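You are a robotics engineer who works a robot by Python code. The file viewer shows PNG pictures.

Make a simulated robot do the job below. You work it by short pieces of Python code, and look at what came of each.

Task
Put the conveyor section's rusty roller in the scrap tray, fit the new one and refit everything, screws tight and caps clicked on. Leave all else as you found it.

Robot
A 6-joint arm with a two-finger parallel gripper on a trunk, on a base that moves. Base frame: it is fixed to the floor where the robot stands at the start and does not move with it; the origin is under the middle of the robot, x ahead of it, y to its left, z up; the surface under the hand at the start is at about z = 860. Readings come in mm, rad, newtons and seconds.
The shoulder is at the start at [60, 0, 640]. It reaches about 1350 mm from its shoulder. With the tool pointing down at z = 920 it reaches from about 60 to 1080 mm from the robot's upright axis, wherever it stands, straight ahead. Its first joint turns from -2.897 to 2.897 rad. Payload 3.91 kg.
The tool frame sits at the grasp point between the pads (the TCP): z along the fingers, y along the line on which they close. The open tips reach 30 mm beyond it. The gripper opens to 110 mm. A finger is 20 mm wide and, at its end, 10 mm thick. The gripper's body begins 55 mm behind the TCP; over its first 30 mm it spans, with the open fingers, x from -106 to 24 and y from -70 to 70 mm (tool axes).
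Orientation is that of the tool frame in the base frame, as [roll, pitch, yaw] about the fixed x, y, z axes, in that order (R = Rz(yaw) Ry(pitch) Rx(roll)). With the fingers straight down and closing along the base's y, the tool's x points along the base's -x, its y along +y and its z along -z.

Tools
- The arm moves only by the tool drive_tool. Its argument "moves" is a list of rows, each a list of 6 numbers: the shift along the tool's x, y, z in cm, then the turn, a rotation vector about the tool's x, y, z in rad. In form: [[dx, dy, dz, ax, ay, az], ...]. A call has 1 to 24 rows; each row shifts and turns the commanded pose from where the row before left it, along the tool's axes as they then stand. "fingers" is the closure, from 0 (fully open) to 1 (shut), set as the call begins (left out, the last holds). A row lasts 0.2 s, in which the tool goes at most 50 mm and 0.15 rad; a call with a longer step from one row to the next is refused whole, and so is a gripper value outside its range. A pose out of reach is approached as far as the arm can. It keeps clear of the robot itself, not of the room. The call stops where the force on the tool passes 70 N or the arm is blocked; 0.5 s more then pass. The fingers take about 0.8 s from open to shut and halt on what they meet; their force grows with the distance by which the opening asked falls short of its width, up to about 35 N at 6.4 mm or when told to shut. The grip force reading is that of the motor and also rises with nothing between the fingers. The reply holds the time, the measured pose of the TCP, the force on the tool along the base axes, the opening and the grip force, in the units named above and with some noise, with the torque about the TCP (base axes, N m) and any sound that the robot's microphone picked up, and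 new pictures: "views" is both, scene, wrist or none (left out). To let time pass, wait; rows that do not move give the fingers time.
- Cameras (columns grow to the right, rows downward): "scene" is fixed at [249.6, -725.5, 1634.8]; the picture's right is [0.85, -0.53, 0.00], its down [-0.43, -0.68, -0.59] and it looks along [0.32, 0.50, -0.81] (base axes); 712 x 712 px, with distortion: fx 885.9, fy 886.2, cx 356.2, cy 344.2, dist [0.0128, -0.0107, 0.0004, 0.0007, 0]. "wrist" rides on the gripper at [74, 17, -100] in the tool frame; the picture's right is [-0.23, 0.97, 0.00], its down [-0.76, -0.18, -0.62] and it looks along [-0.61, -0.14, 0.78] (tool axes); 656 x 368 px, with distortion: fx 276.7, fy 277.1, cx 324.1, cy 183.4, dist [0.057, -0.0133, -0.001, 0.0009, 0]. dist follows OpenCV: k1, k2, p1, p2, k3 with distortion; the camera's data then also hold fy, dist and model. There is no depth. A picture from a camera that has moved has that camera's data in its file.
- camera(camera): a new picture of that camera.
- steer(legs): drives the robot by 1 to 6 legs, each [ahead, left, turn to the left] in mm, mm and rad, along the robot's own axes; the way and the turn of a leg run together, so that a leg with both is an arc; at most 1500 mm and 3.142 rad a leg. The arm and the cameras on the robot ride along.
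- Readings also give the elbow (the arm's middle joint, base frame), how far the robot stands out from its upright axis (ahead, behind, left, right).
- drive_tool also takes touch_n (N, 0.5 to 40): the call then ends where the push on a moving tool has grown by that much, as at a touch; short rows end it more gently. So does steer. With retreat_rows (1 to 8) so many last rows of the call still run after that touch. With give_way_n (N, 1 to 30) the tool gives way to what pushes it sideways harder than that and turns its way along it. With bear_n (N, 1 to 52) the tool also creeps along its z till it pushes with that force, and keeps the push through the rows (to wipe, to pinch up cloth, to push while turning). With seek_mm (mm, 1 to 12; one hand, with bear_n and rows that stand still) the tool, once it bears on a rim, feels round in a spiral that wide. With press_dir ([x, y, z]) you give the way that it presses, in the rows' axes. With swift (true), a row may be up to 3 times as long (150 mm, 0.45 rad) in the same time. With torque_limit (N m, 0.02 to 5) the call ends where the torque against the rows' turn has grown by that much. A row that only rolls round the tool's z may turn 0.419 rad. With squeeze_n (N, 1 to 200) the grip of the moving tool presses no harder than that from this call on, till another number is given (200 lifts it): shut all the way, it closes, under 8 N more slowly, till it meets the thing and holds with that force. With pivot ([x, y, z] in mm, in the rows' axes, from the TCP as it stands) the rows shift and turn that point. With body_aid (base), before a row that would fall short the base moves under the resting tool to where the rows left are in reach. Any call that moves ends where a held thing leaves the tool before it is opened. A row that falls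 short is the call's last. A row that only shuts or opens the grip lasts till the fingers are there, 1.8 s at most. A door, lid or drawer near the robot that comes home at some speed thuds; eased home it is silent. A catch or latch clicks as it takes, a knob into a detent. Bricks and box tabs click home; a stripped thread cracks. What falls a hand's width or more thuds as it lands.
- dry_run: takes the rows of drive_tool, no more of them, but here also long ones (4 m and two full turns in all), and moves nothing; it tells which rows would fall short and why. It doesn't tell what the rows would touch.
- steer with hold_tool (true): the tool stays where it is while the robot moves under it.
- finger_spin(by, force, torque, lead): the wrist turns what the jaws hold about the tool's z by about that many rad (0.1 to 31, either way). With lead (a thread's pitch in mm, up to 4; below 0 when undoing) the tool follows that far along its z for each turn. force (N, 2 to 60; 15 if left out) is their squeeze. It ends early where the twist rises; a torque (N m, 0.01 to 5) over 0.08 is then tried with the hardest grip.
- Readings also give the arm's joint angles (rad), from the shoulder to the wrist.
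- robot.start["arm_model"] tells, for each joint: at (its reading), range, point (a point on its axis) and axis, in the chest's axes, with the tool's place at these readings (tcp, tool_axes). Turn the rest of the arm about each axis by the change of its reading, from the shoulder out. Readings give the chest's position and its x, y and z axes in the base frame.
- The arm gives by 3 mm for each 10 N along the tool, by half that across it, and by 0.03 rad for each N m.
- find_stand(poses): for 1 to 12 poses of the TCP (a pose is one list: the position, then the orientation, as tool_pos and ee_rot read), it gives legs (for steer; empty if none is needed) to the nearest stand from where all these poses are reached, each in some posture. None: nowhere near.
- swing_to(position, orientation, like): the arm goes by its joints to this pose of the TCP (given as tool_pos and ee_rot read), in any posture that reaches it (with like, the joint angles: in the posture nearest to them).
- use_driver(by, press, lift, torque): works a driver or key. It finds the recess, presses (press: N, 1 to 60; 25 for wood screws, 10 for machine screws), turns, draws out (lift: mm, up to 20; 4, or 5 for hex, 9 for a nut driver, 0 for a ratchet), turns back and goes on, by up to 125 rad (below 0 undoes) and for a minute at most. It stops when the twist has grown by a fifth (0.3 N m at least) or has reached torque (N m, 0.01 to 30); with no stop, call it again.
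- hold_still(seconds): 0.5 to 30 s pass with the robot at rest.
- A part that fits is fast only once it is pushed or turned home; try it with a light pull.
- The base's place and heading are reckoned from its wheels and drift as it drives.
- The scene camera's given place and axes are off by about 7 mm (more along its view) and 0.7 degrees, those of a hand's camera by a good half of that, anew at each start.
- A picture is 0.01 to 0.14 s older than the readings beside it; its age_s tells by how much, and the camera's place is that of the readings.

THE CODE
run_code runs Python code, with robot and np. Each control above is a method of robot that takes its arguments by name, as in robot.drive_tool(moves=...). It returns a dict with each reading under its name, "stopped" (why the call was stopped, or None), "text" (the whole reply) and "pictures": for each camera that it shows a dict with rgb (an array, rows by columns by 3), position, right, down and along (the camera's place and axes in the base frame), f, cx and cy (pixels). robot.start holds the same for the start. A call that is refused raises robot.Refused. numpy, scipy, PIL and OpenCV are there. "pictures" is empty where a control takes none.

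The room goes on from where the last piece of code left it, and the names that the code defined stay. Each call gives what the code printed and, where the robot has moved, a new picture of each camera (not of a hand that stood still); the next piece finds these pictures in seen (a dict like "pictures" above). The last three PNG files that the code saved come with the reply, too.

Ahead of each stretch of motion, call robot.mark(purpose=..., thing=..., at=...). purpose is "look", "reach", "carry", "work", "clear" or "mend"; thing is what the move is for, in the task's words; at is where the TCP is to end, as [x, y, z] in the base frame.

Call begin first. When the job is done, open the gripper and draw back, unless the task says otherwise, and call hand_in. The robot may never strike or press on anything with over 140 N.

Request:
begin()

```text
The code runs in /workdir/runs/start0.
clock: 0.0
tool_pos: [555.4, -168.8, 1140.3]
ee_rot: [-3.141, -0.001, 3.141]
ft_force: [0.2, 0.8, 0.4]
torque: [-0.02, 0.01, 0.05]
gripper_width: 110.0
grip_force: 0.1
joint angles: [0.328, -0.106, 0.0, 1.555, 0.0, 1.693, -0.328]
elbow: [45.4, 7.4, 1234.6]
robot x, y, heading: [-2.2, 0.5, -0.002]
stands out: [675.0, 305.0, 305.0, 305.0]
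chest position: [61.8, 0.2, 639.9]
chest axes: [[1.0, 0.0, -0.0024], [0.0, 1.0, 0.0005], [0.0024, -0.0005, 1.0]]
at 0 s; pictures: scene, wrist
```

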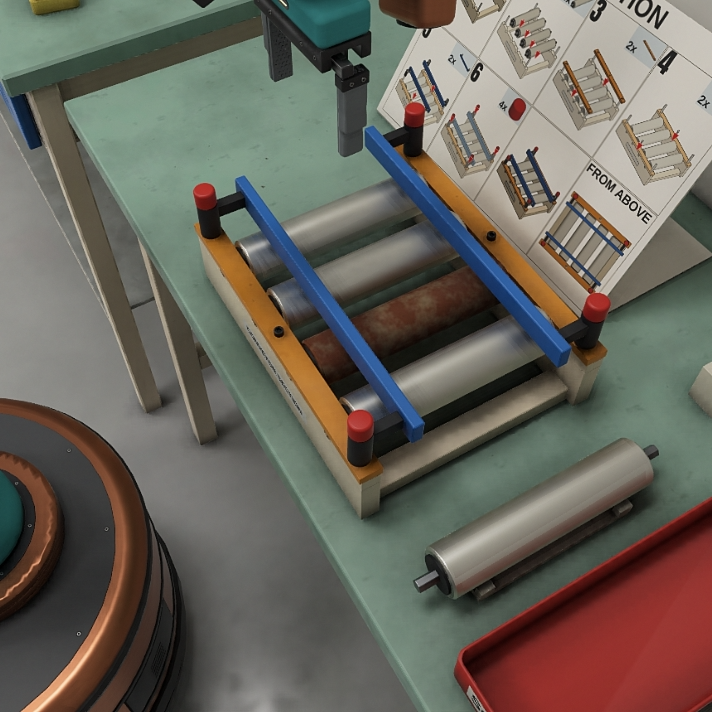

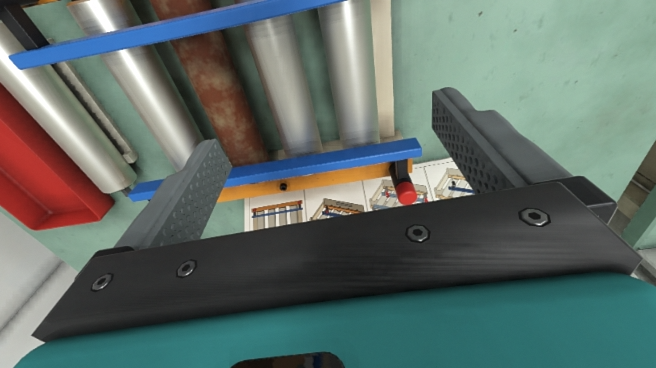

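```python
from PIL import Image
import cv2, json
print(robot.start.keys())
print(robot.start['text'])
print(robot.start['arm_model'])
for k,p in robot.start['pictures'].items():
    print(k,{a:b for a,b in p.items() if a!='rgb'})
def crop(p,box,s,name):
    im=Image.fromarray(p['rgb'] if isinstance(p,dict) else p).crop(box)
    im=im.resize((int(im.width*s),int(im.height*s)),Image.LANCZOS); im.save(name)
S0=robot.start['pictures']['scene']
crop(S0,(370,0,712,320),4,'a.png')
crop(S0,(170,80,640,540),3,'b.png')
crop(robot.start['pictures']['wrist'],(0,0,656,368),2.4,'c.png')
```

```text
dict_keys(['stopped', 'text', 'clock', 'tool_pos', 'ee_rot', 'ft_force', 'torque', 'gripper_width', 'grip_force', 'joint angles', 'elbow', 'robot x, y, heading', 'stands out', 'chest position', 'chest axes', 'pictures', 'arm_model'])
clock: 0.0
tool_pos: [555.4, -168.8, 1140.3]
ee_rot: [-3.141, -0.001, 3.141]
ft_force: [0.2, 0.8, 0.4]
torque: [-0.02, 0.01, 0.05]
gripper_width: 110.0
grip_force: 0.1
joint angles: [0.328, -0.106, 0.0, 1.555, 0.0, 1.693, -0.328]
elbow: [45.4, 7.4, 1234.6]
robot x, y, heading: [-2.2, 0.5, -0.002]
stands out: [675.0, 305.0, 305.0, 305.0]
chest position: [61.8, 0.2, 639.9]
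chest axes: [[1.0, 0.0, -0.0024], [0.0, 1.0, 0.0005], [0.0024, -0.0005, 1.0]]
{'at': [0.3283, -0.10699, 0.0, 1.55456, 0.00035, 1.69262, -0.32812], 'range': [[-2.86234, 2.86234], [-1.46608, 2.05949], [0.0, 0.0], [0.03491, 2.56563], [-2.86234, 2.86234], [-2.00713, 2.00713], [-3.00197, 3.00197]], 'point': [[-1.2, 0.2, -149.3], [-1.5, 0.3, 0.7], [-19.9, 6.5, 177.4], [-19.3, 6.2, 595.0], [139.6, -48.0, 662.8], [489.1, -167.0, 709.4], [489.4, -167.0, 639.4]], 'axis': [[0.0024, -0.0005, -1.0], [0.3224, 0.9466, 0.0003], [0.0, 0.0, 0.0], [0.3224, 0.9466, 0.0003], [0.9391, -0.3199, 0.1253], [0.3223, 0.9466, 0.0007], [0.0039, -0.0005, -1.0]], 'slides': [False, False, False, False, False, False, False], 'tcp': [489.9, -167.1, 504.4], 'tool_axes': [[-1.0, 0.0, -0.0039], [0.0, 1.0, -0.0005], [0.0039, -0.0005, -1.0]]}
scene {'position': array([ 249.6, -725.5, 1634.8]), 'right': array([ 0.8467, -0.5321,  0.    ]), 'down': array([-0.4284, -0.6817, -0.5931]), 'along': array([ 0.3156,  0.5022, -0.8051]), 'f': 885.9, 'cx': 356.2, 'cy': 344.2, 'fy': 886.2, 'dist': array([ 0.0128, -0.0107,  0.0004,  0.0007,  0.    ]), 'model': 'radial', 'age_s': 0.074}
wrist {'position': array([ 482.8, -150.3, 1241.6]), 'right': array([0.2272, 0.9738, 0.002 ]), 'down': array([ 0.7625, -0.1792,  0.6217]), 'along': array([ 0.6059, -0.1397, -0.7832]), 'f': 276.7, 'cx': 324.1, 'cy': 183.4, 'fy': 277.1, 'dist': array([ 0.057 , -0.0133, -0.001 ,  0.0009,  0.    ]), 'model': 'radial', 'age_s': 0.027}
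at 0 s; pictures: a.png, b.png, c.png
```

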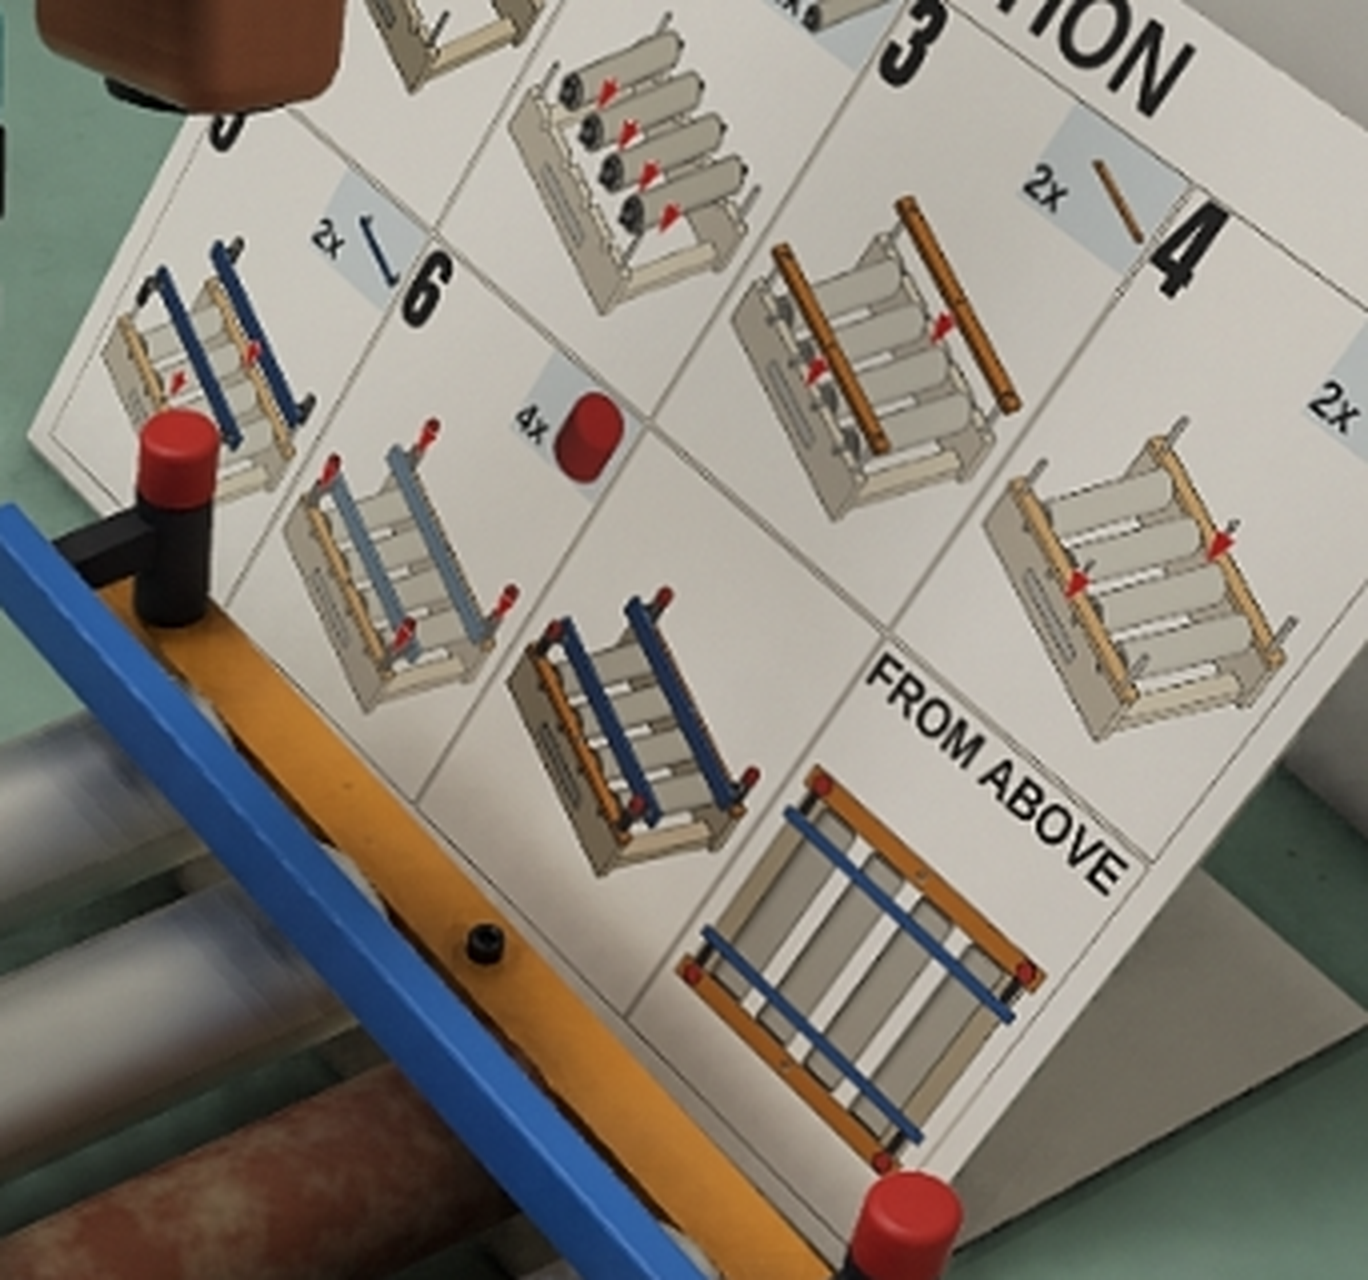

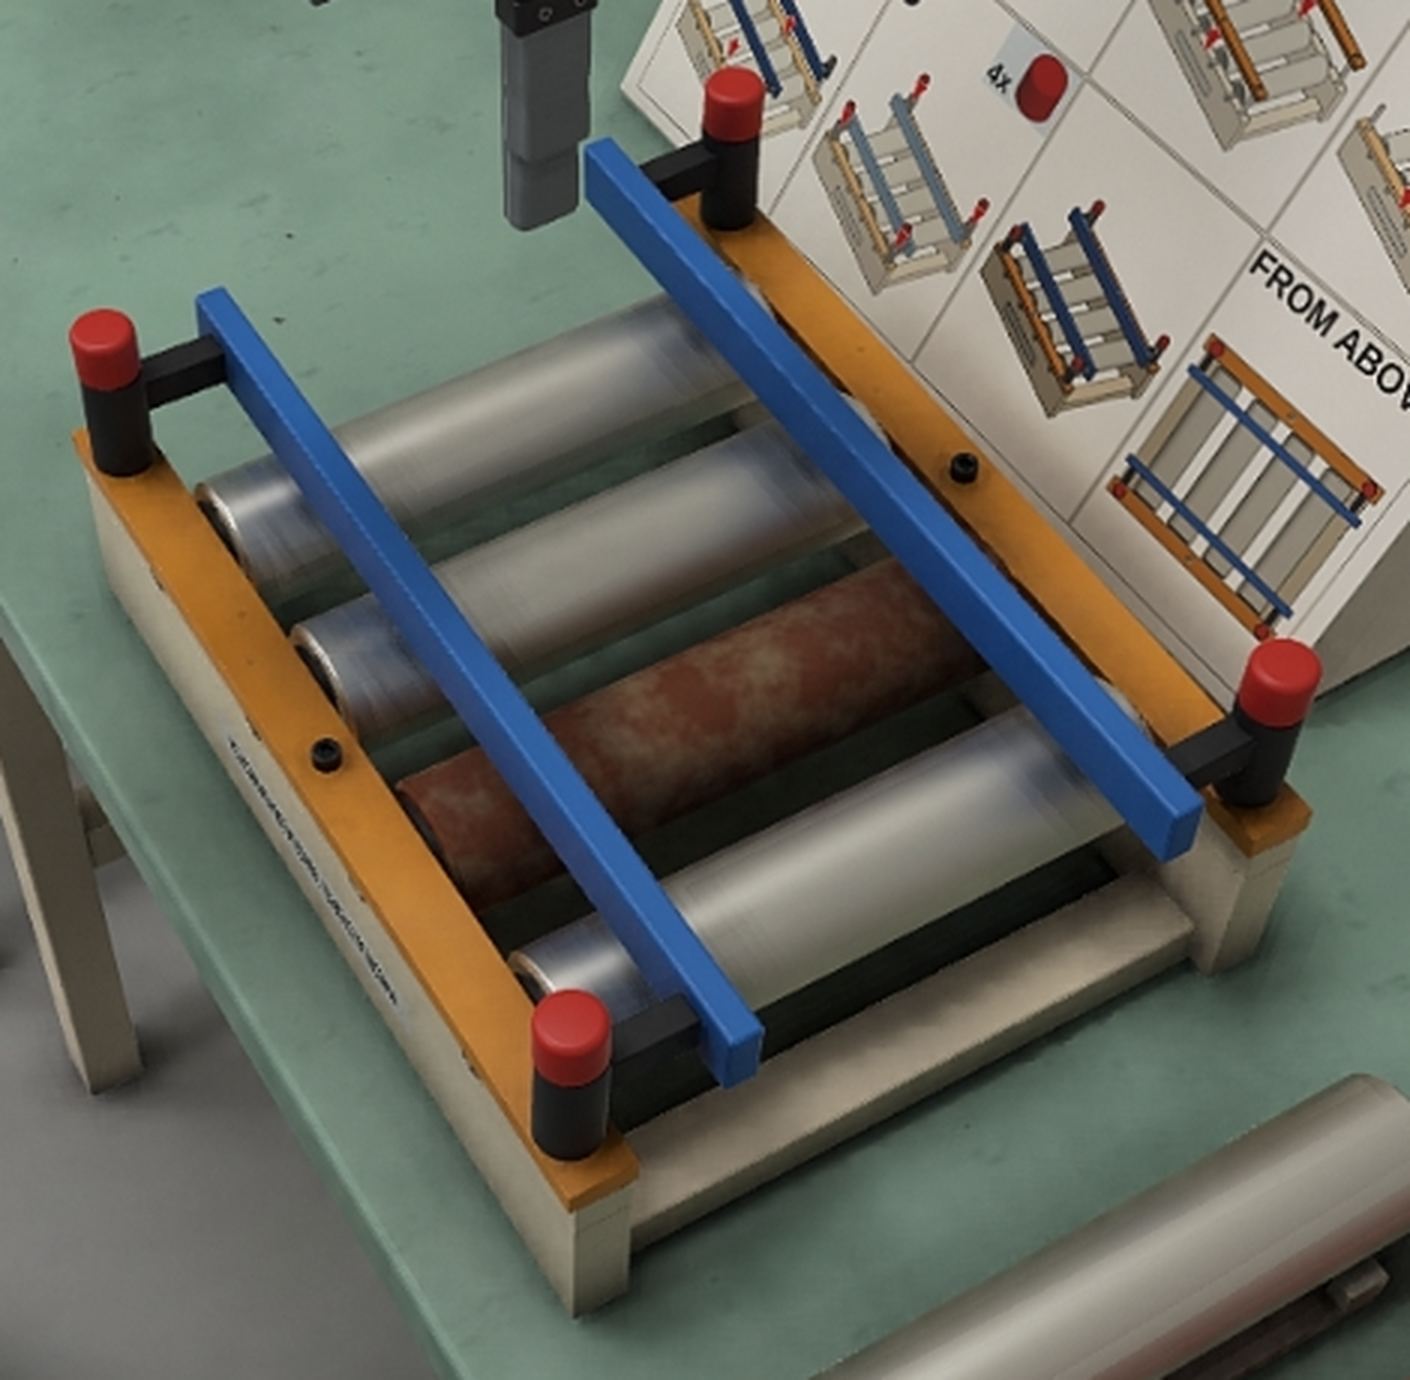

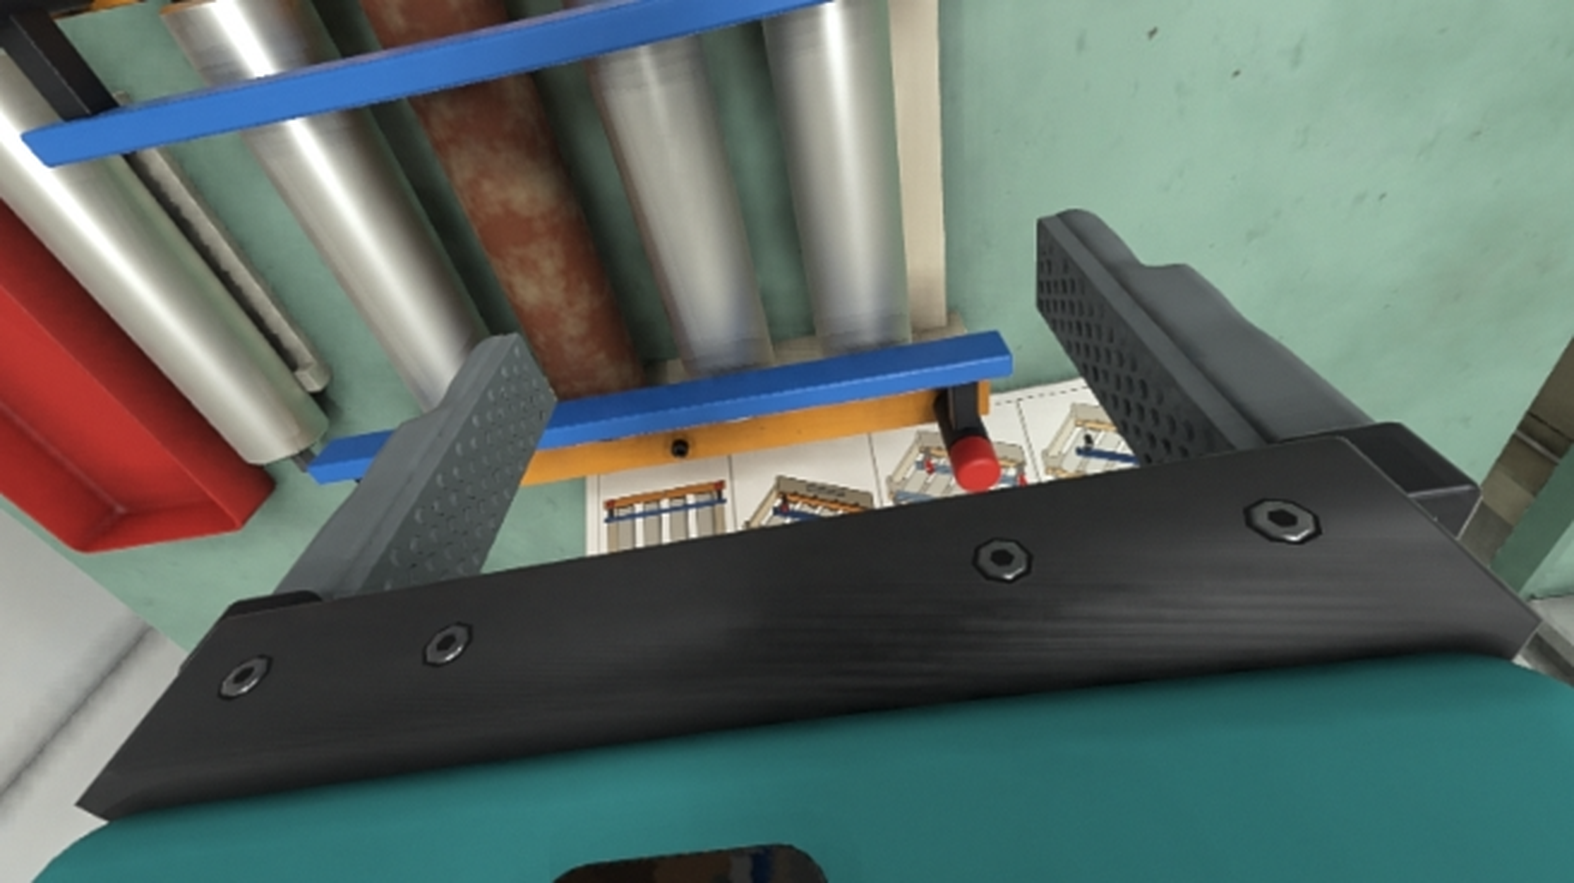

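```python
from scipy.spatial.transform import Rotation as Rot
np.set_printoptions(precision=2,suppress=True,linewidth=160)
def Kof(p): return np.array([[p['f'],0,p['cx']],[0,p['fy'],p['cy']],[0,0,1.]])
def ray(p,uv):
    n=cv2.undistortPoints(np.array([[uv]],float),Kof(p),np.array(p['dist'],float))[0,0]
    d=n[0]*np.array(p['right'])+n[1]*np.array(p['down'])+np.array(p['along'])
    return np.array(p['position'],float),d/np.linalg.norm(d)
def onz(p,uv,z):
    o,d=ray(p,uv); return o+d*(z-o[2])/d[2]
def proj(p,X):
    X=np.atleast_2d(np.array(X,float))-p['position']
    c=np.stack([X@p['right'],X@p['down'],X@p['along']],1)
    uv,_=cv2.projectPoints(c,np.zeros(3),np.zeros(3),Kof(p),np.array(p['dist'],float))
    return uv[:,0] if len(uv)>1 else uv[0,0]
def tri(obs):
    A=np.zeros((3,3));b=np.zeros(3);rs=[]
    for p,uv in obs:
        o,d=ray(p,uv);M=np.eye(3)-np.outer(d,d);A+=M;b+=M@o;rs.append((o,M))
    X=np.linalg.solve(A,b)
    return X,[round(float(np.linalg.norm(M@(X-o))),2) for o,M in rs]
W0=robot.start['pictures']['wrist']
def sb(x,y): return (170+x/3-0.33,80+y/3-0.33)
def wc(x,y): return (x/2.4-0.3,y/2.4-0.3)
print('cap far-left',tri([(S0,sb(734,88)),(W0,wc(978,472))]))
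print('screw far',tri([(S0,sb(964,464)),(W0,wc(680,449))]))
print('rail far left end top corners',tri([(S0,sb(586,147)),(W0,wc(1012,358))]),tri([(S0,sb(609,138)),(W0,wc(1012,375))]))
print('near rail right end',tri([(S0,sb(728,1045)),(W0,wc(24,135))]),tri([(S0,sb(762,1028)),(W0,wc(46,165))]))
for n,uv in dict(frameFR=sb(577,1315),frameBR=sb(1210,977),tabedge1=(68,103),tabedge2=(424,710),block=(690,392),trayc=(460,680),sheetL=(377,110),sheetR=(608,310),sheetB=(711,256),tabL=(262,35)).items():
    print(n,onz(S0,uv,860))
for n,uv in dict(a=sb(104,330),b=sb(734,88),c=sb(571,1017),d=sb(1284,665)).items():
    print(n,[onz(S0,uv,z) for z in (980,1000)])
crop(S0,(400,340,712,712),4,'a.png')
crop(S0,(0,0,360,240),4,'b.png')
```

```text
cap far-left (array([ 710.54, -104.32, 1008.59]), [6.23, 6.23])
screw far (array([ 705.62, -257.41,  953.87]), [5.75, 5.75])
rail far left end top corners (array([659.41, -85.29, 993.3 ]), [4.82, 4.82]) (array([669.51, -84.93, 992.25]), [5.12, 5.12])
near rail right end (array([ 493.07, -421.06,  986.74]), [3.77, 3.77]) (array([ 503.37, -422.04,  987.66]), [4.38, 4.38])
frameFR [ 449.04 -418.44  860.  ]
frameBR [ 701.15 -427.65  860.  ]
tabedge1 [438.39 310.03 860.  ]
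tabedge2 [ 400.05 -591.88  860.  ]
block [ 815.03 -479.68  860.  ]
trayc [ 439.7  -588.24  860.  ]
sheetL [785.58  74.81 860.  ]
sheetR [ 816.58 -351.59  860.  ]
sheetB [ 972.7 -354.4  860. ]
tabL [735.08 305.74 860.  ]
a [array([478.37, -60.86, 980.  ]), array([ 471.38,  -81.16, 1000.  ])]
b [array([739.54, -70.35, 980.  ]), array([ 724.57,  -90.36, 1000.  ])]
c [array([ 466.53, -386.47,  980.  ]), array([ 459.91, -396.83, 1000.  ])]
d [array([ 727.57, -396.32,  980.  ]), array([ 712.97, -406.37, 1000.  ])]
at 0 s; pictures: a.png, b.png
```

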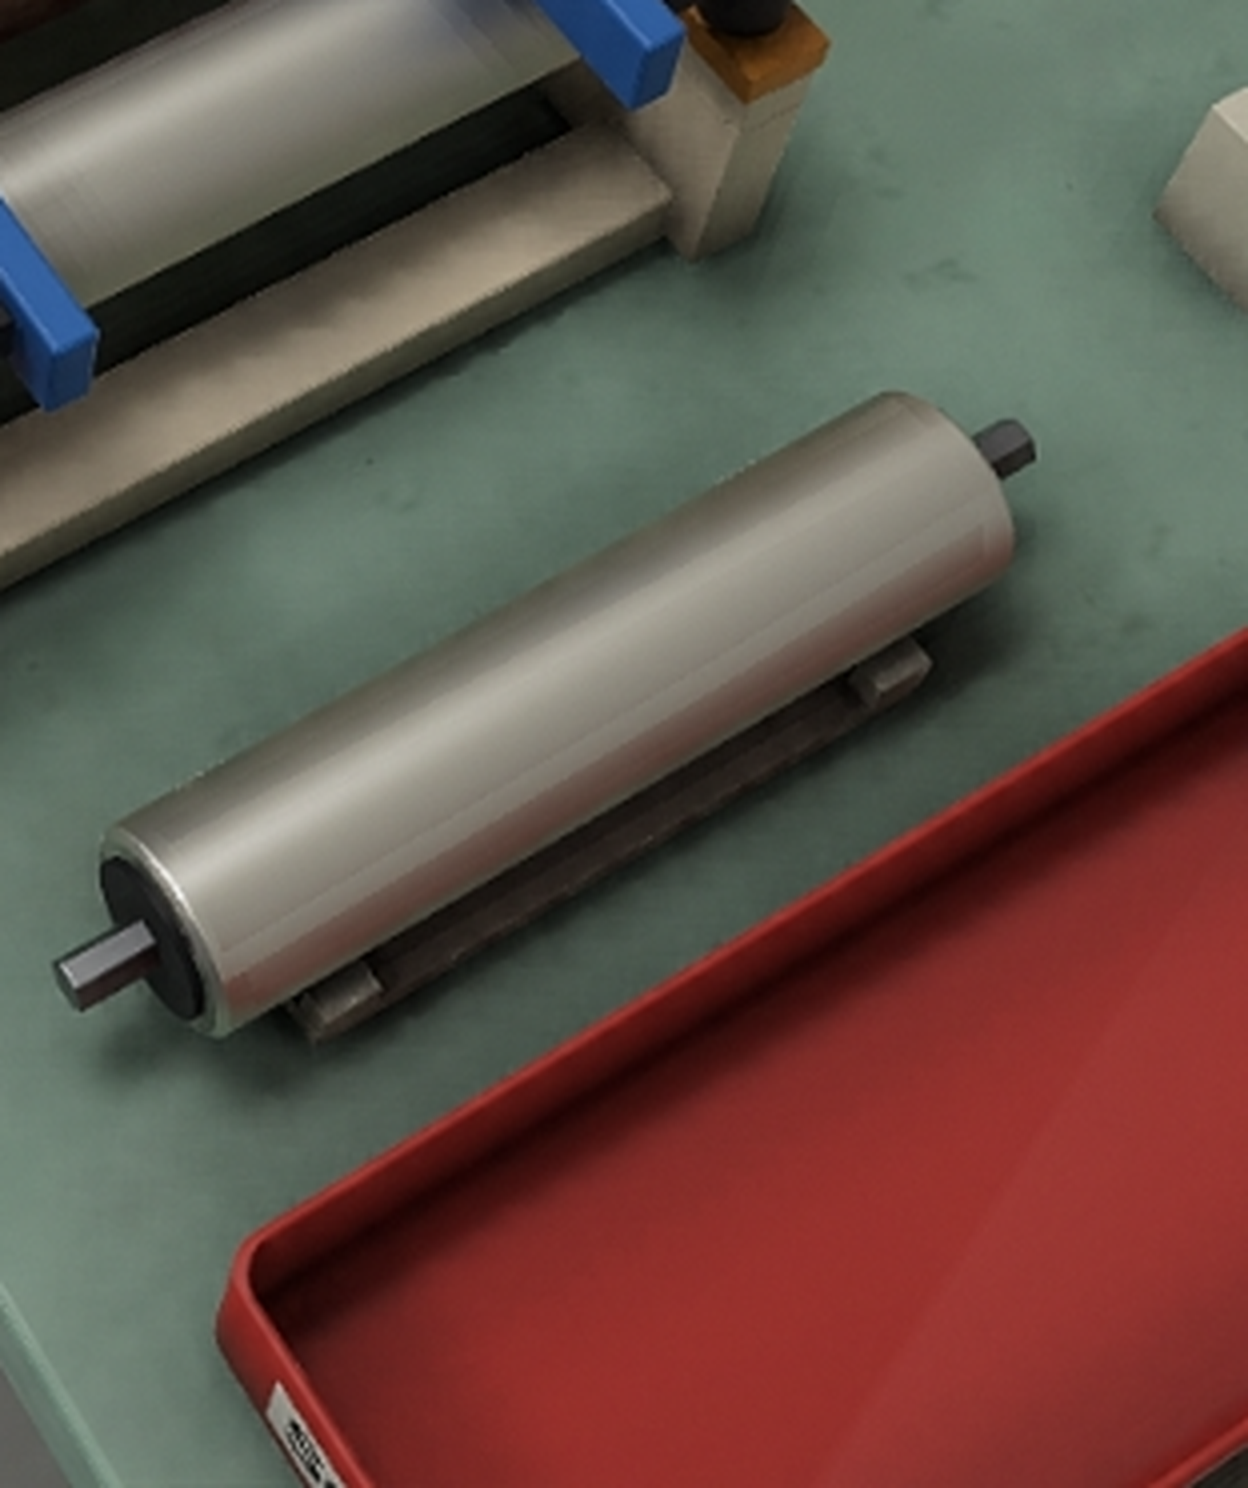

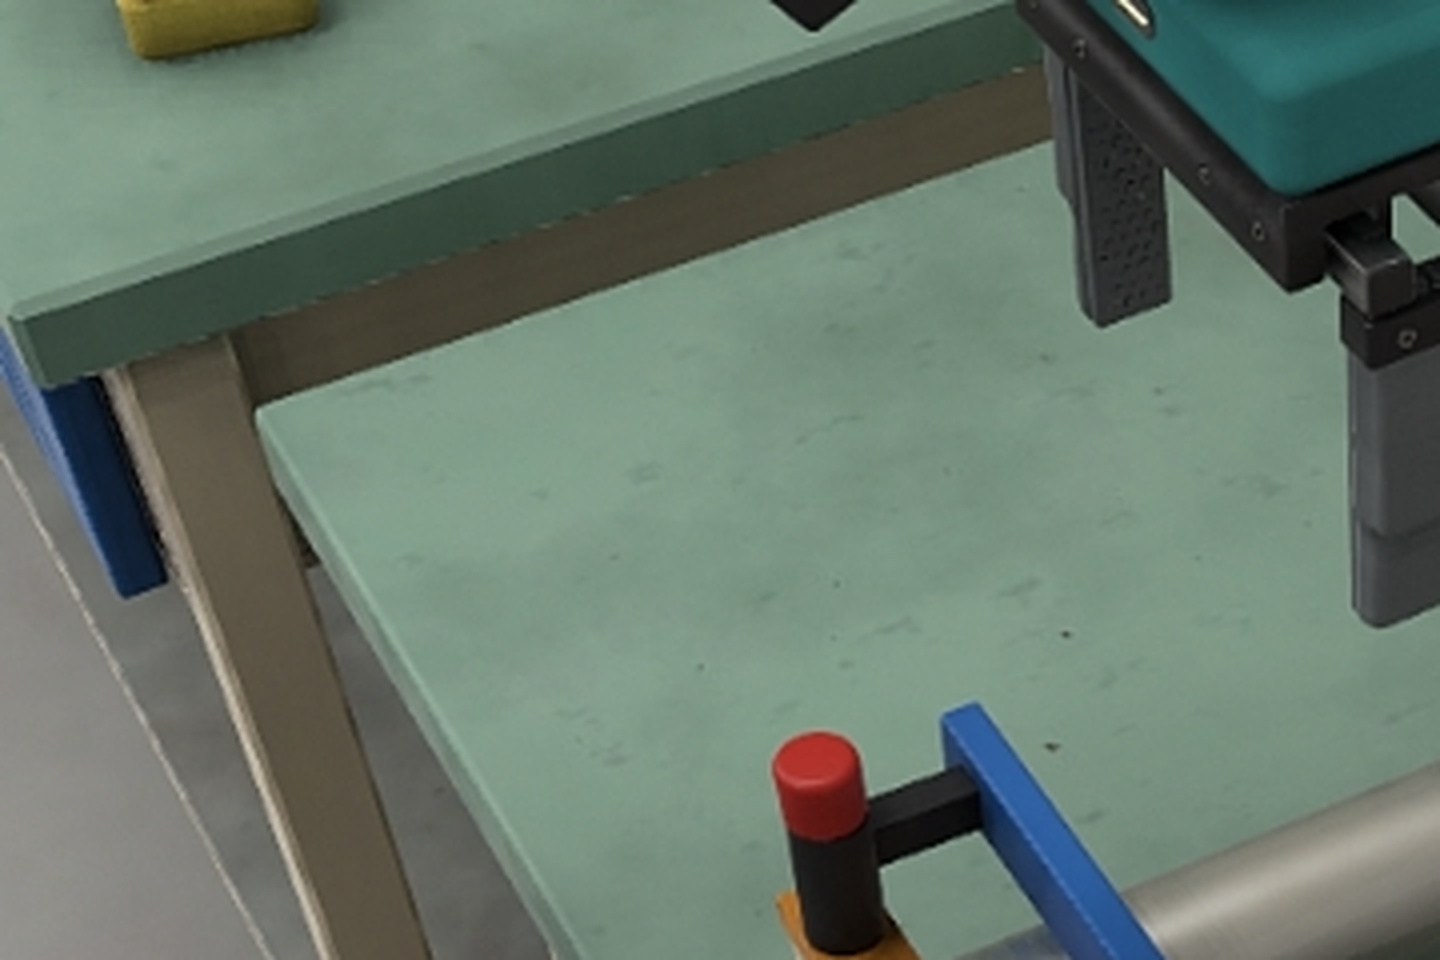

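```python
def ony(p,uv,y):
    o,d=ray(p,uv); return o+d*(y-o[1])/d[1]
def onx(p,uv,x):
    o,d=ray(p,uv); return o+d*(x-o[0])/d[0]
for uv in [(608,310),(660,237),(711,166)]: print('sheet edge',ony(S0,uv,-350))
for uv in [(377,110),(400,65),(420,27)]: print('sheet edge L',ony(S0,uv,74))
print('brown',ony(S0,(424,27),-195),ony(S0,(454,17),-195),ony(S0,(380,10),-143))
print('block top',ony(S0,(703.5,366),-480))
print('finger tip',proj(S0,[[545.4,-233.8,1110.3],[565.4,-233.8,1110.3],[545.4,-113.8,1110.3],[565.4,-113.8,1110.3]]))
print('seen',(1380/4,627/4),(1100/4,326/4),(1170/4,302/4))

RD=np.diag([-1.,1,-1])
def Rz(a): return Rot.from_rotvec([0,0,a]).as_matrix()
def Rdown(yaw_deg=0): return Rz(np.radians(yaw_deg))@RD
def Rof(r): return Rot.from_euler('xyz',r['ee_rot']).as_matrix()
last=robot.start
CMD=[np.array(last['tool_pos'],float),Rof(last)]
LOG=[]
def rows_from(poses,p0=None,R0=None):
    p=CMD[0].copy() if p0 is None else p0; R=CMD[1].copy() if R0 is None else R0
    rows=[]
    for q,Q in poses:
        d=R.T@(q-p)/10; a=Rot.from_matrix(R.T@Q).as_rotvec()
        rows.append([float(x) for x in np.r_[d,a]]); p,R=q,Q
    return rows
def plan(wps,R=None,step=42,astep=0.135,blend=35,rs=(0,1),ease=True):
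    # polyline with rounded corners, turn spread over the share rs of the way
    P=[CMD[0].copy()]+[np.array(w,float) for w in wps]
    pts=[P[0]]
    for i in range(1,len(P)-1):
        a,b,c=P[i-1],P[i],P[i+1]
        la,lc=np.linalg.norm(b-a),np.linalg.norm(c-b)
        if la<1e-6 or lc<1e-6: continue
        r=min(blend,la*0.5,lc*0.5)
        s=b+(a-b)/la*r; e=b+(c-b)/lc*r
        for t in np.linspace(0,1,12): pts.append((1-t)**2*s+2*t*(1-t)*b+t*t*e)
    pts.append(P[-1]); pts=np.array(pts)
    L=np.r_[0,np.cumsum(np.linalg.norm(np.diff(pts,axis=0),axis=1))]
    R0=CMD[1]; R1=R0 if R is None else R
    rv=Rot.from_matrix(R0.T@R1).as_rotvec()
    for n in range(1,200):
        w=np.ones(n)
        if ease and n>=4: w[0]=0.55; w[-1]=0.4; w[-2]=0.8
        t=np.cumsum(w)/w.sum()
        ps=np.stack([np.interp(t*L[-1],L,pts[:,k]) for k in range(3)],1)
        f=np.clip((t-rs[0])/(rs[1]-rs[0]),0,1)
        dp=np.linalg.norm(np.diff(np.vstack([P[0],ps]),axis=0),axis=1).max()
        da=np.diff(np.r_[0,f]).max()*np.linalg.norm(rv)
        if dp<=step and da<=astep: break
    return [(ps[i],R0@Rot.from_rotvec(rv*f[i]).as_matrix()) for i in range(n)]
def show(r):
    Rm=Rof(r); e=Rot.from_matrix(Rm@CMD[1].T).as_rotvec()
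    print('t',r['clock'],'pos',np.array(r['tool_pos']),'err',np.array(r['tool_pos'])-CMD[0],'rot err(mrad)',e*1000,'F',r['ft_force'],'T',r['torque'],'w',r['gripper_width'],'g',r['grip_force'],'stop',r['stopped'])
    known=('clock','tool_pos','ee_rot','ft_force','torque:','gripper_width','grip_force','joint','elbow','robot x','stands','chest')
    for l in r['text'].split('\n'):
        if not l.startswith(known): print('   >',l)
def run(poses,width=None,views='none',still=0,**kw):
    global last
    poses=list(poses)+[poses[-1] if poses else (CMD[0].copy(),CMD[1].copy())]*still
    while poses:
        ch,poses=poses[:24],poses[24:]
        a=dict(moves=rows_from(ch),**kw)
        if width is not None: a['fingers']=float(np.clip(1-width/110,0,1))
        if not poses and views!='none': a['views']=views
        r=robot.drive_tool(**a); last=r; LOG.append(r)
        if r['stopped'] or 'bear_n' in kw or 'give_way_n' in kw:
            CMD[0]=np.array(r['tool_pos'],float); CMD[1]=Rof(r) if 'give_way_n' in kw else ch[-1][1].copy()
            if r['stopped']: show(r); return r
        else: CMD[0],CMD[1]=ch[-1][0].copy(),ch[-1][1].copy()
    show(r); return r
def go(wps,R=None,width=None,views='none',still=0,step=42,astep=0.135,blend=35,rs=(0,1),ease=True,**kw):
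    return run(plan(wps,R,step,astep,blend,rs,ease),width,views,still,**kw)
def mark(p,t,at): robot.mark(purpose=p,thing=t,at=[float(x) for x in at])
print(robot.dry_run(moves=rows_from(plan([[700,-405,1160]],Rdown(-2))))['text'])
```

```text
sheet edge [ 818.99 -350.    856.7 ]
sheet edge [ 862.66 -350.    950.48]
sheet edge [ 900.85 -350.   1030.74]
sheet edge L [785.04  74.   860.78]
sheet edge L [819.48  74.   918.82]
sheet edge L [847.87  74.   964.81]
brown [ 650.8  -195.   1188.72] [ 682.27 -195.   1187.16] [ 640.35 -143.   1179.83]
block top [ 812.55 -480.    909.54]
finger tip [[343.23 168.87]
 [362.86 160.42]
 [275.42  93.5 ]
 [294.14  86.24]]
seen (345.0, 156.75) (275.0, 81.5) (292.5, 75.5)
every row is in reach
at 0 s; pictures: scene, wrist
```

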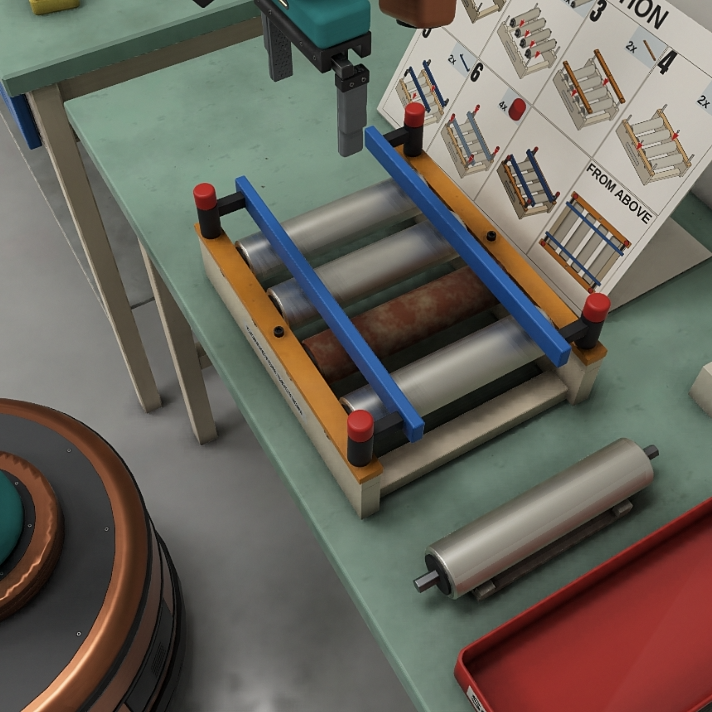

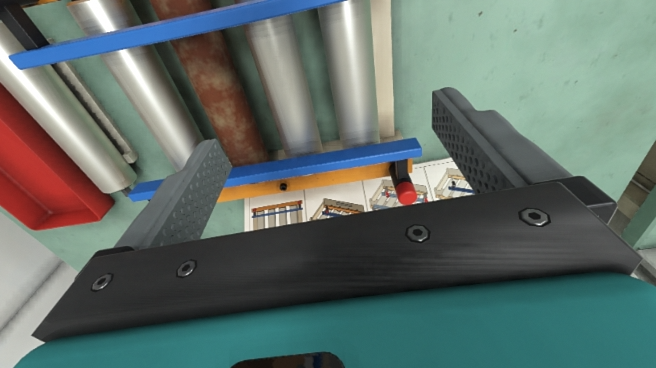

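```python
PICS=[]
def snap(cam='wrist',n=4,tag=''):
    rs=[robot.camera(camera=cam) for i in range(n)]
    p=dict(rs[-1]['pictures'][cam])
    p['rgb']=np.clip(np.mean([r['pictures'][cam]['rgb'].astype(float) for r in rs],0)+0.5,0,255).astype(np.uint8)
    for k in ('position','right','down','along'): p[k]=np.mean([r['pictures'][cam][k] for r in rs],0)
    if 'tool_pos' in rs[-1]:
        p['tp']=np.mean([r['tool_pos'] for r in rs],0)
        p['tR']=Rot.from_euler('xyz',[r['ee_rot'] for r in rs]).mean().as_matrix()
        p['w']=np.mean([r['gripper_width'] for r in rs])
    p['cam']=cam;p['tag']=tag;PICS.append(p)
    return p
r=robot.camera(camera='wrist'); print(r.keys()); print(r['text'])
W0=snap('wrist',4,'start');S0=snap('scene',4,'start')
mark('reach','red cap, far right',[700,-405,1170])
r=go([[700,-405,1170]],Rdown(-2))
W1=snap();S1=snap('scene')
crop(W1,(0,0,656,368),2.4,'a.png')
```

```text
dict_keys(['stopped', 'text', 'taken', 'pictures'])
taken
t 3.0 pos [ 698.9 -403.7 1173.5] err [-1.1  1.3  3.5] rot err(mrad) [4.66 1.84 2.31] F [-0.1, -0.3, -0.4] T [0.01, -0.01, 0.0] w 110.0 g 0.0 stop None
at 3 s; pictures: scene, wrist, a.png
```

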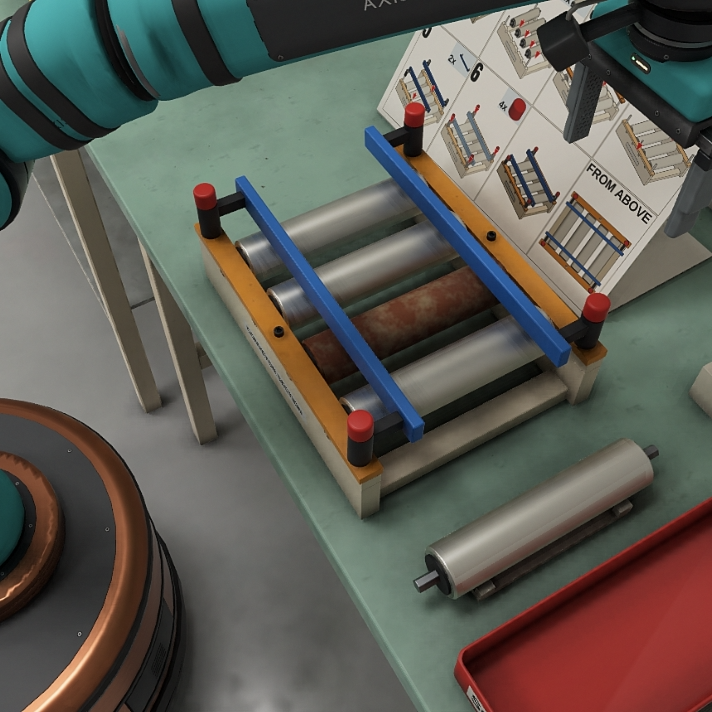

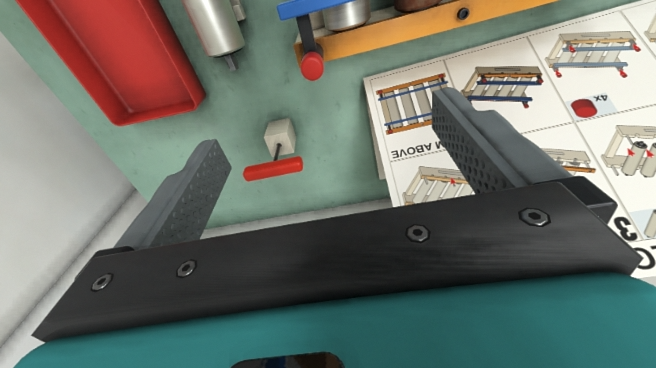

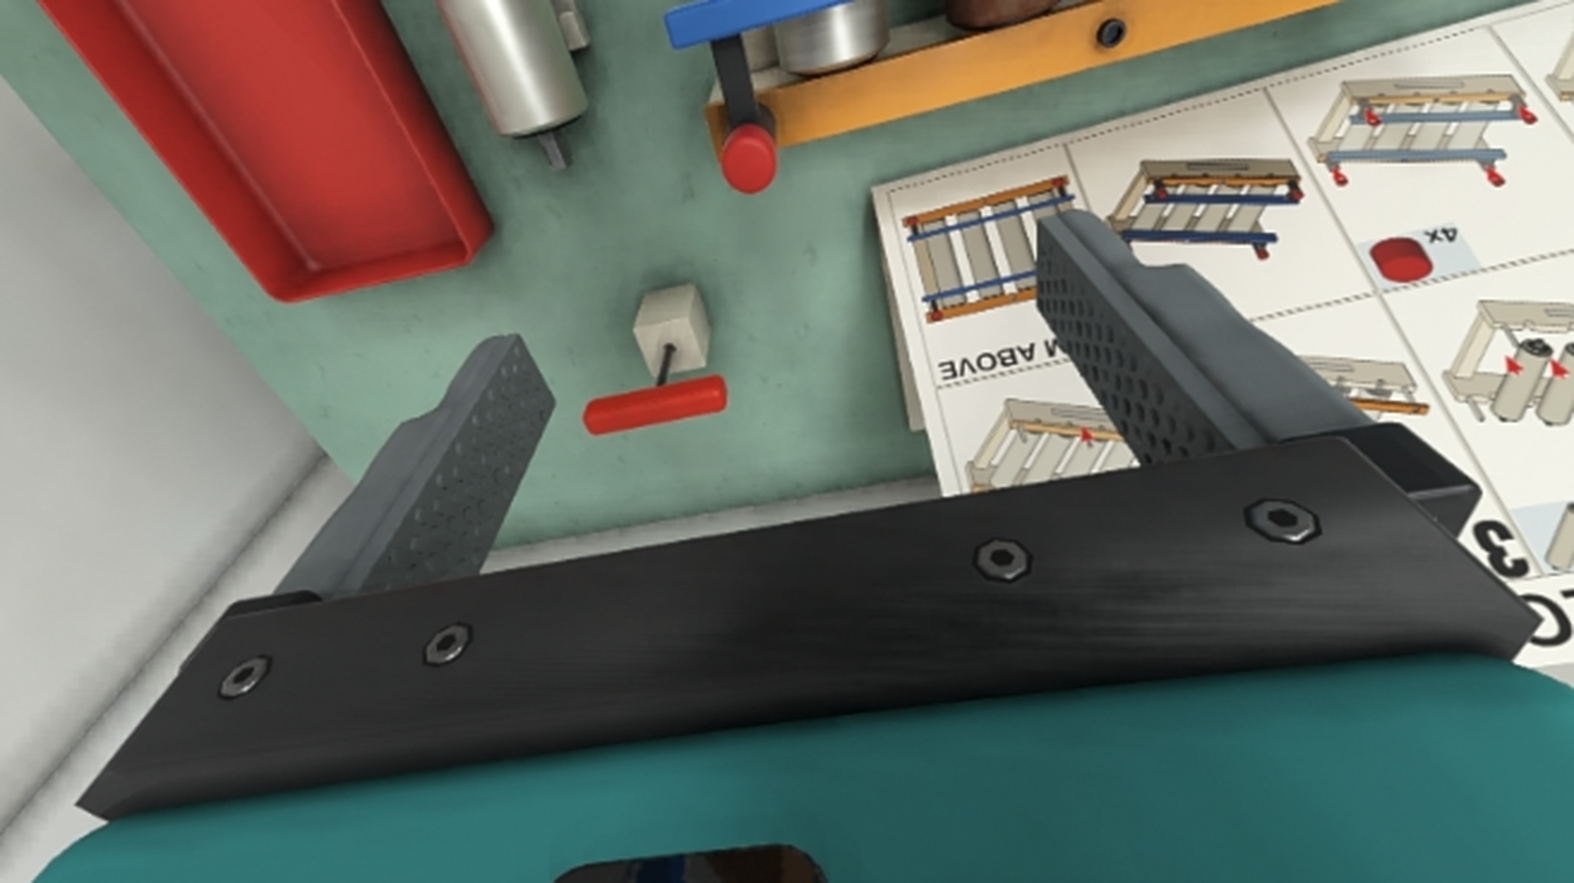

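```python
def Rc(p): return np.stack([p['right'],p['down'],p['along']],1)
p=robot.start['pictures']['wrist']; R0=Rof(robot.start)
print(R0.T@(p['position']-robot.start['tool_pos'])); print(np.round(R0.T@Rc(p),4).tolist())
print(Rof(r).T@(W1['position']-r['tool_pos']));print(np.round(Rof(r).T@Rc(W1),4).tolist())
for i in range(5):
    q=robot.camera(camera='wrist')['pictures']['wrist']; print(q['position'],np.round(q['along'],4).tolist(),q['age_s'])
print(seen['wrist']['position'],W0['position'],p['position'])
def grid(p,box,s,name=None,pts=None,stepg=10,gamma=1.0):
    from PIL import ImageDraw
    a=p['rgb']
    if gamma!=1: a=(255*(a/255.)**gamma).astype(np.uint8)
    im=Image.fromarray(a).crop(box); im=im.resize((int(im.width*s),int(im.height*s)),Image.BICUBIC)
    d=ImageDraw.Draw(im)
    for x in range((box[0]//stepg+1)*stepg,box[2],stepg):
        X=(x-box[0]+.5)*s; d.line([X,0,X,8],fill=(255,255,0)); d.text((X+2,8),str(x),fill=(255,255,0))
    for y in range((box[1]//stepg+1)*stepg,box[3],stepg):
        Y=(y-box[1]+.5)*s; d.line([0,Y,8,Y],fill=(255,255,0)); d.text((10,Y-5),str(y),fill=(255,255,0))
    if pts is not None:
        for u,v in np.atleast_2d(pts):
            X=(u-box[0]+.5)*s;Y=(v-box[1]+.5)*s; d.ellipse([X-2,Y-2,X+2,Y+2],fill=(0,255,255))
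    if name: im.save(name)
    return im
def tile(ims,name,cols=2):
    w=max(i.width for i in ims);h=max(i.height for i in ims);rows=(len(ims)+cols-1)//cols
    T=Image.new('RGB',(w*cols,h*rows))
    for k,i in enumerate(ims): T.paste(i,((k%cols)*w,(k//cols)*h))
    T.save(name)
tp=np.array(r['tool_pos']);Rm=Rof(r)
F=[tp+Rm@np.array([x,y,z]) for x in(-10,10) for y in (-65,-55,55,65) for z in (30,)]
tile([grid(W1,(170,120,260,210),8,pts=proj(W1,F)),grid(W1,(410,70,500,160),8,pts=proj(W1,F))],'a.png')
tile([grid(W1,(230,105,320,195),8),grid(W1,(270,0,360,90),8)],'b.png')
```

```text
[  72.71   18.4  -101.24]
[[-0.2266, -0.762, -0.6068], [0.9739, -0.1791, -0.1389], [-0.0028, -0.6224, 0.7827]]
[  75.45   16.22 -100.48]
[[-0.228, -0.7618, -0.6064], [0.9736, -0.1774, -0.1433], [0.0016, -0.6231, 0.7821]]
[ 624.2 -385.5 1274.2] [0.6, -0.1593, -0.784] 0.028
[ 624.2 -385.5 1274.2] [0.6, -0.1593, -0.784] 0.028
[ 624.2 -385.5 1274.2] [0.6, -0.1593, -0.784] 0.028
[ 624.2 -385.5 1274.2] [0.6, -0.1593, -0.784] 0.028
[ 624.2 -385.5 1274.2] [0.6, -0.1593, -0.784] 0.028
[ 624.2 -385.5 1274.2] [ 482.8 -150.3 1241.6] [ 482.8 -150.3 1241.6]
at 3 s; pictures: a.png, b.png
```

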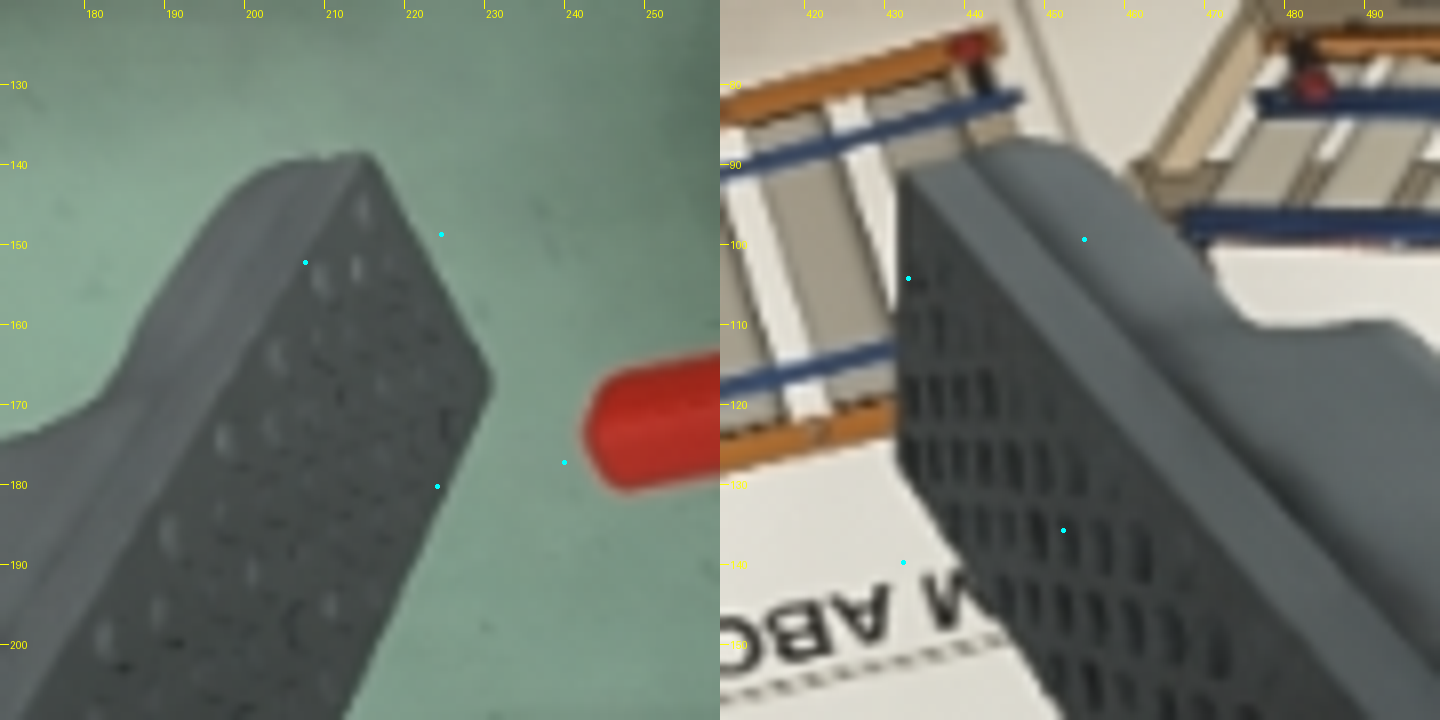

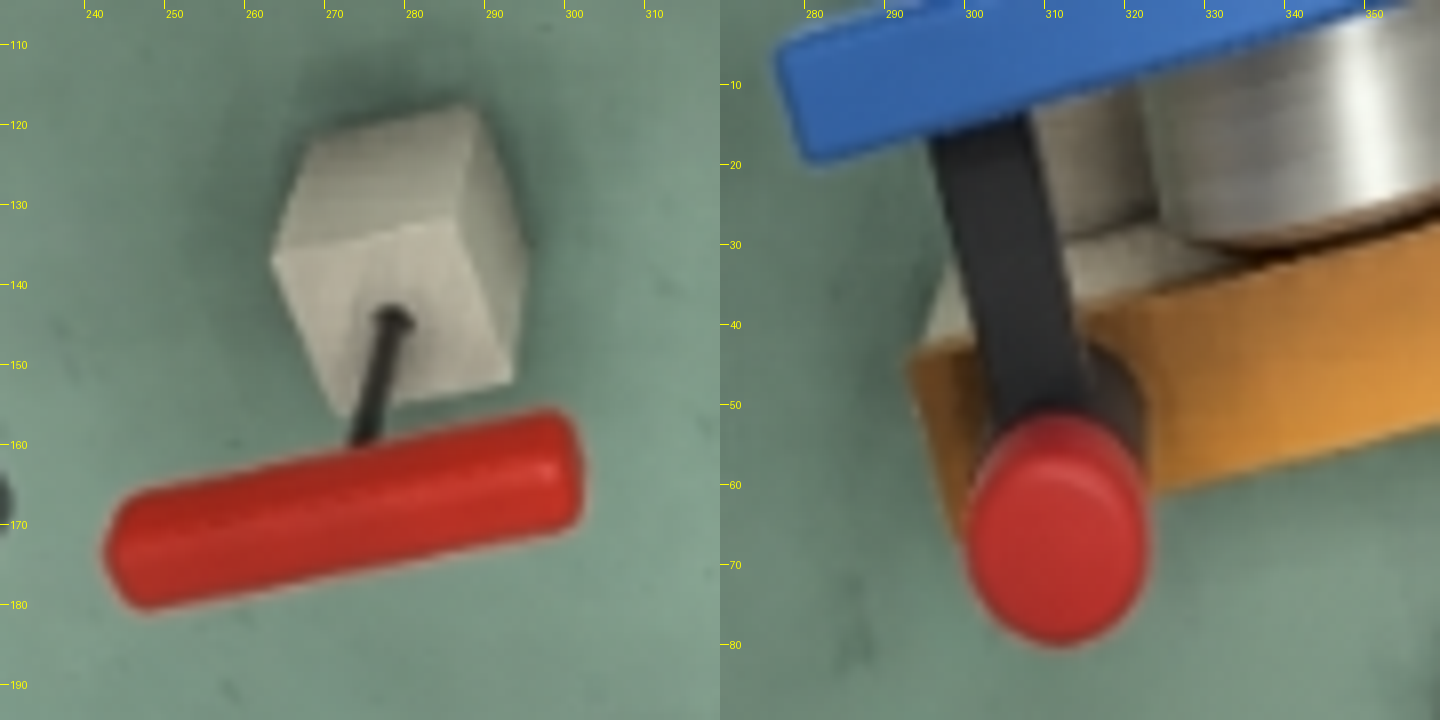

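```python
for i in range(5):
    h=robot.hold_still(seconds=0.5)
    q=robot.camera(camera='wrist')['pictures']['wrist']
    print(h['tool_pos'],h['ee_rot'],h['joint angles'],h['robot x, y, heading'],h['chest position'],'|',q['position'],np.round(q['along'],4).tolist())
print(h['text'])
print(np.abs(q['rgb'].astype(int)-W1['rgb']).mean())
```

```text
[699.1, -403.9, 1173.2] [3.136, -0.004, 3.109] [0.565, 0.333, 0.0, 0.955, 0.003, 1.854, -0.532] [-2.2, 0.5, -0.002] [63.1, -0.2, 638.5] | [ 624.5 -385.7 1273.9] [0.5997, -0.159, -0.7843]
[699.1, -403.9, 1173.2] [3.136, -0.004, 3.109] [0.565, 0.333, 0.0, 0.955, 0.003, 1.854, -0.532] [-2.2, 0.5, -0.002] [63.1, -0.2, 638.5] | [ 624.5 -385.7 1273.9] [0.5997, -0.159, -0.7843]
[699.1, -403.9, 1173.2] [3.136, -0.004, 3.109] [0.565, 0.333, 0.0, 0.955, 0.003, 1.854, -0.532] [-2.2, 0.5, -0.002] [63.1, -0.2, 638.5] | [ 624.5 -385.7 1273.9] [0.5997, -0.159, -0.7843]
[699.1, -403.9, 1173.2] [3.136, -0.004, 3.109] [0.565, 0.333, 0.0, 0.955, 0.003, 1.854, -0.532] [-2.2, 0.5, -0.002] [63.1, -0.2, 638.5] | [ 624.5 -385.7 1273.9] [0.5997, -0.159, -0.7843]
[699.1, -403.9, 1173.2] [3.136, -0.004, 3.109] [0.565, 0.333, 0.0, 0.955, 0.003, 1.854, -0.532] [-2.2, 0.5, -0.002] [63.1, -0.2, 638.5] | [ 624.5 -385.7 1273.9] [0.5997, -0.159, -0.7843]
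clock: 5.5
tool_pos: [699.1, -403.9, 1173.2]
ee_rot: [3.136, -0.004, 3.109]
ft_force: [-0.1, 0.3, 0.6]
mean force: [-0.29, -0.02, 0.39]
torque: [0.01, 0.02, 0.03]
gripper_width: 110.0
grip_force: 0.0
joint angles: [0.565, 0.333, 0.0, 0.955, 0.003, 1.854, -0.532]
elbow: [259.9, -125.7, 1184.7]
robot x, y, heading: [-2.2, 0.5, -0.002]
stands out: [818.0, 305.0, 305.0, 475.0]
chest position: [63.1, -0.2, 638.5]
chest axes: [[1.0, 0.0, -0.0039], [0.0, 1.0, 0.0019], [0.0039, -0.0019, 1.0]]
4.203579279338989
at 6 s; pictures: scene, wrist
```

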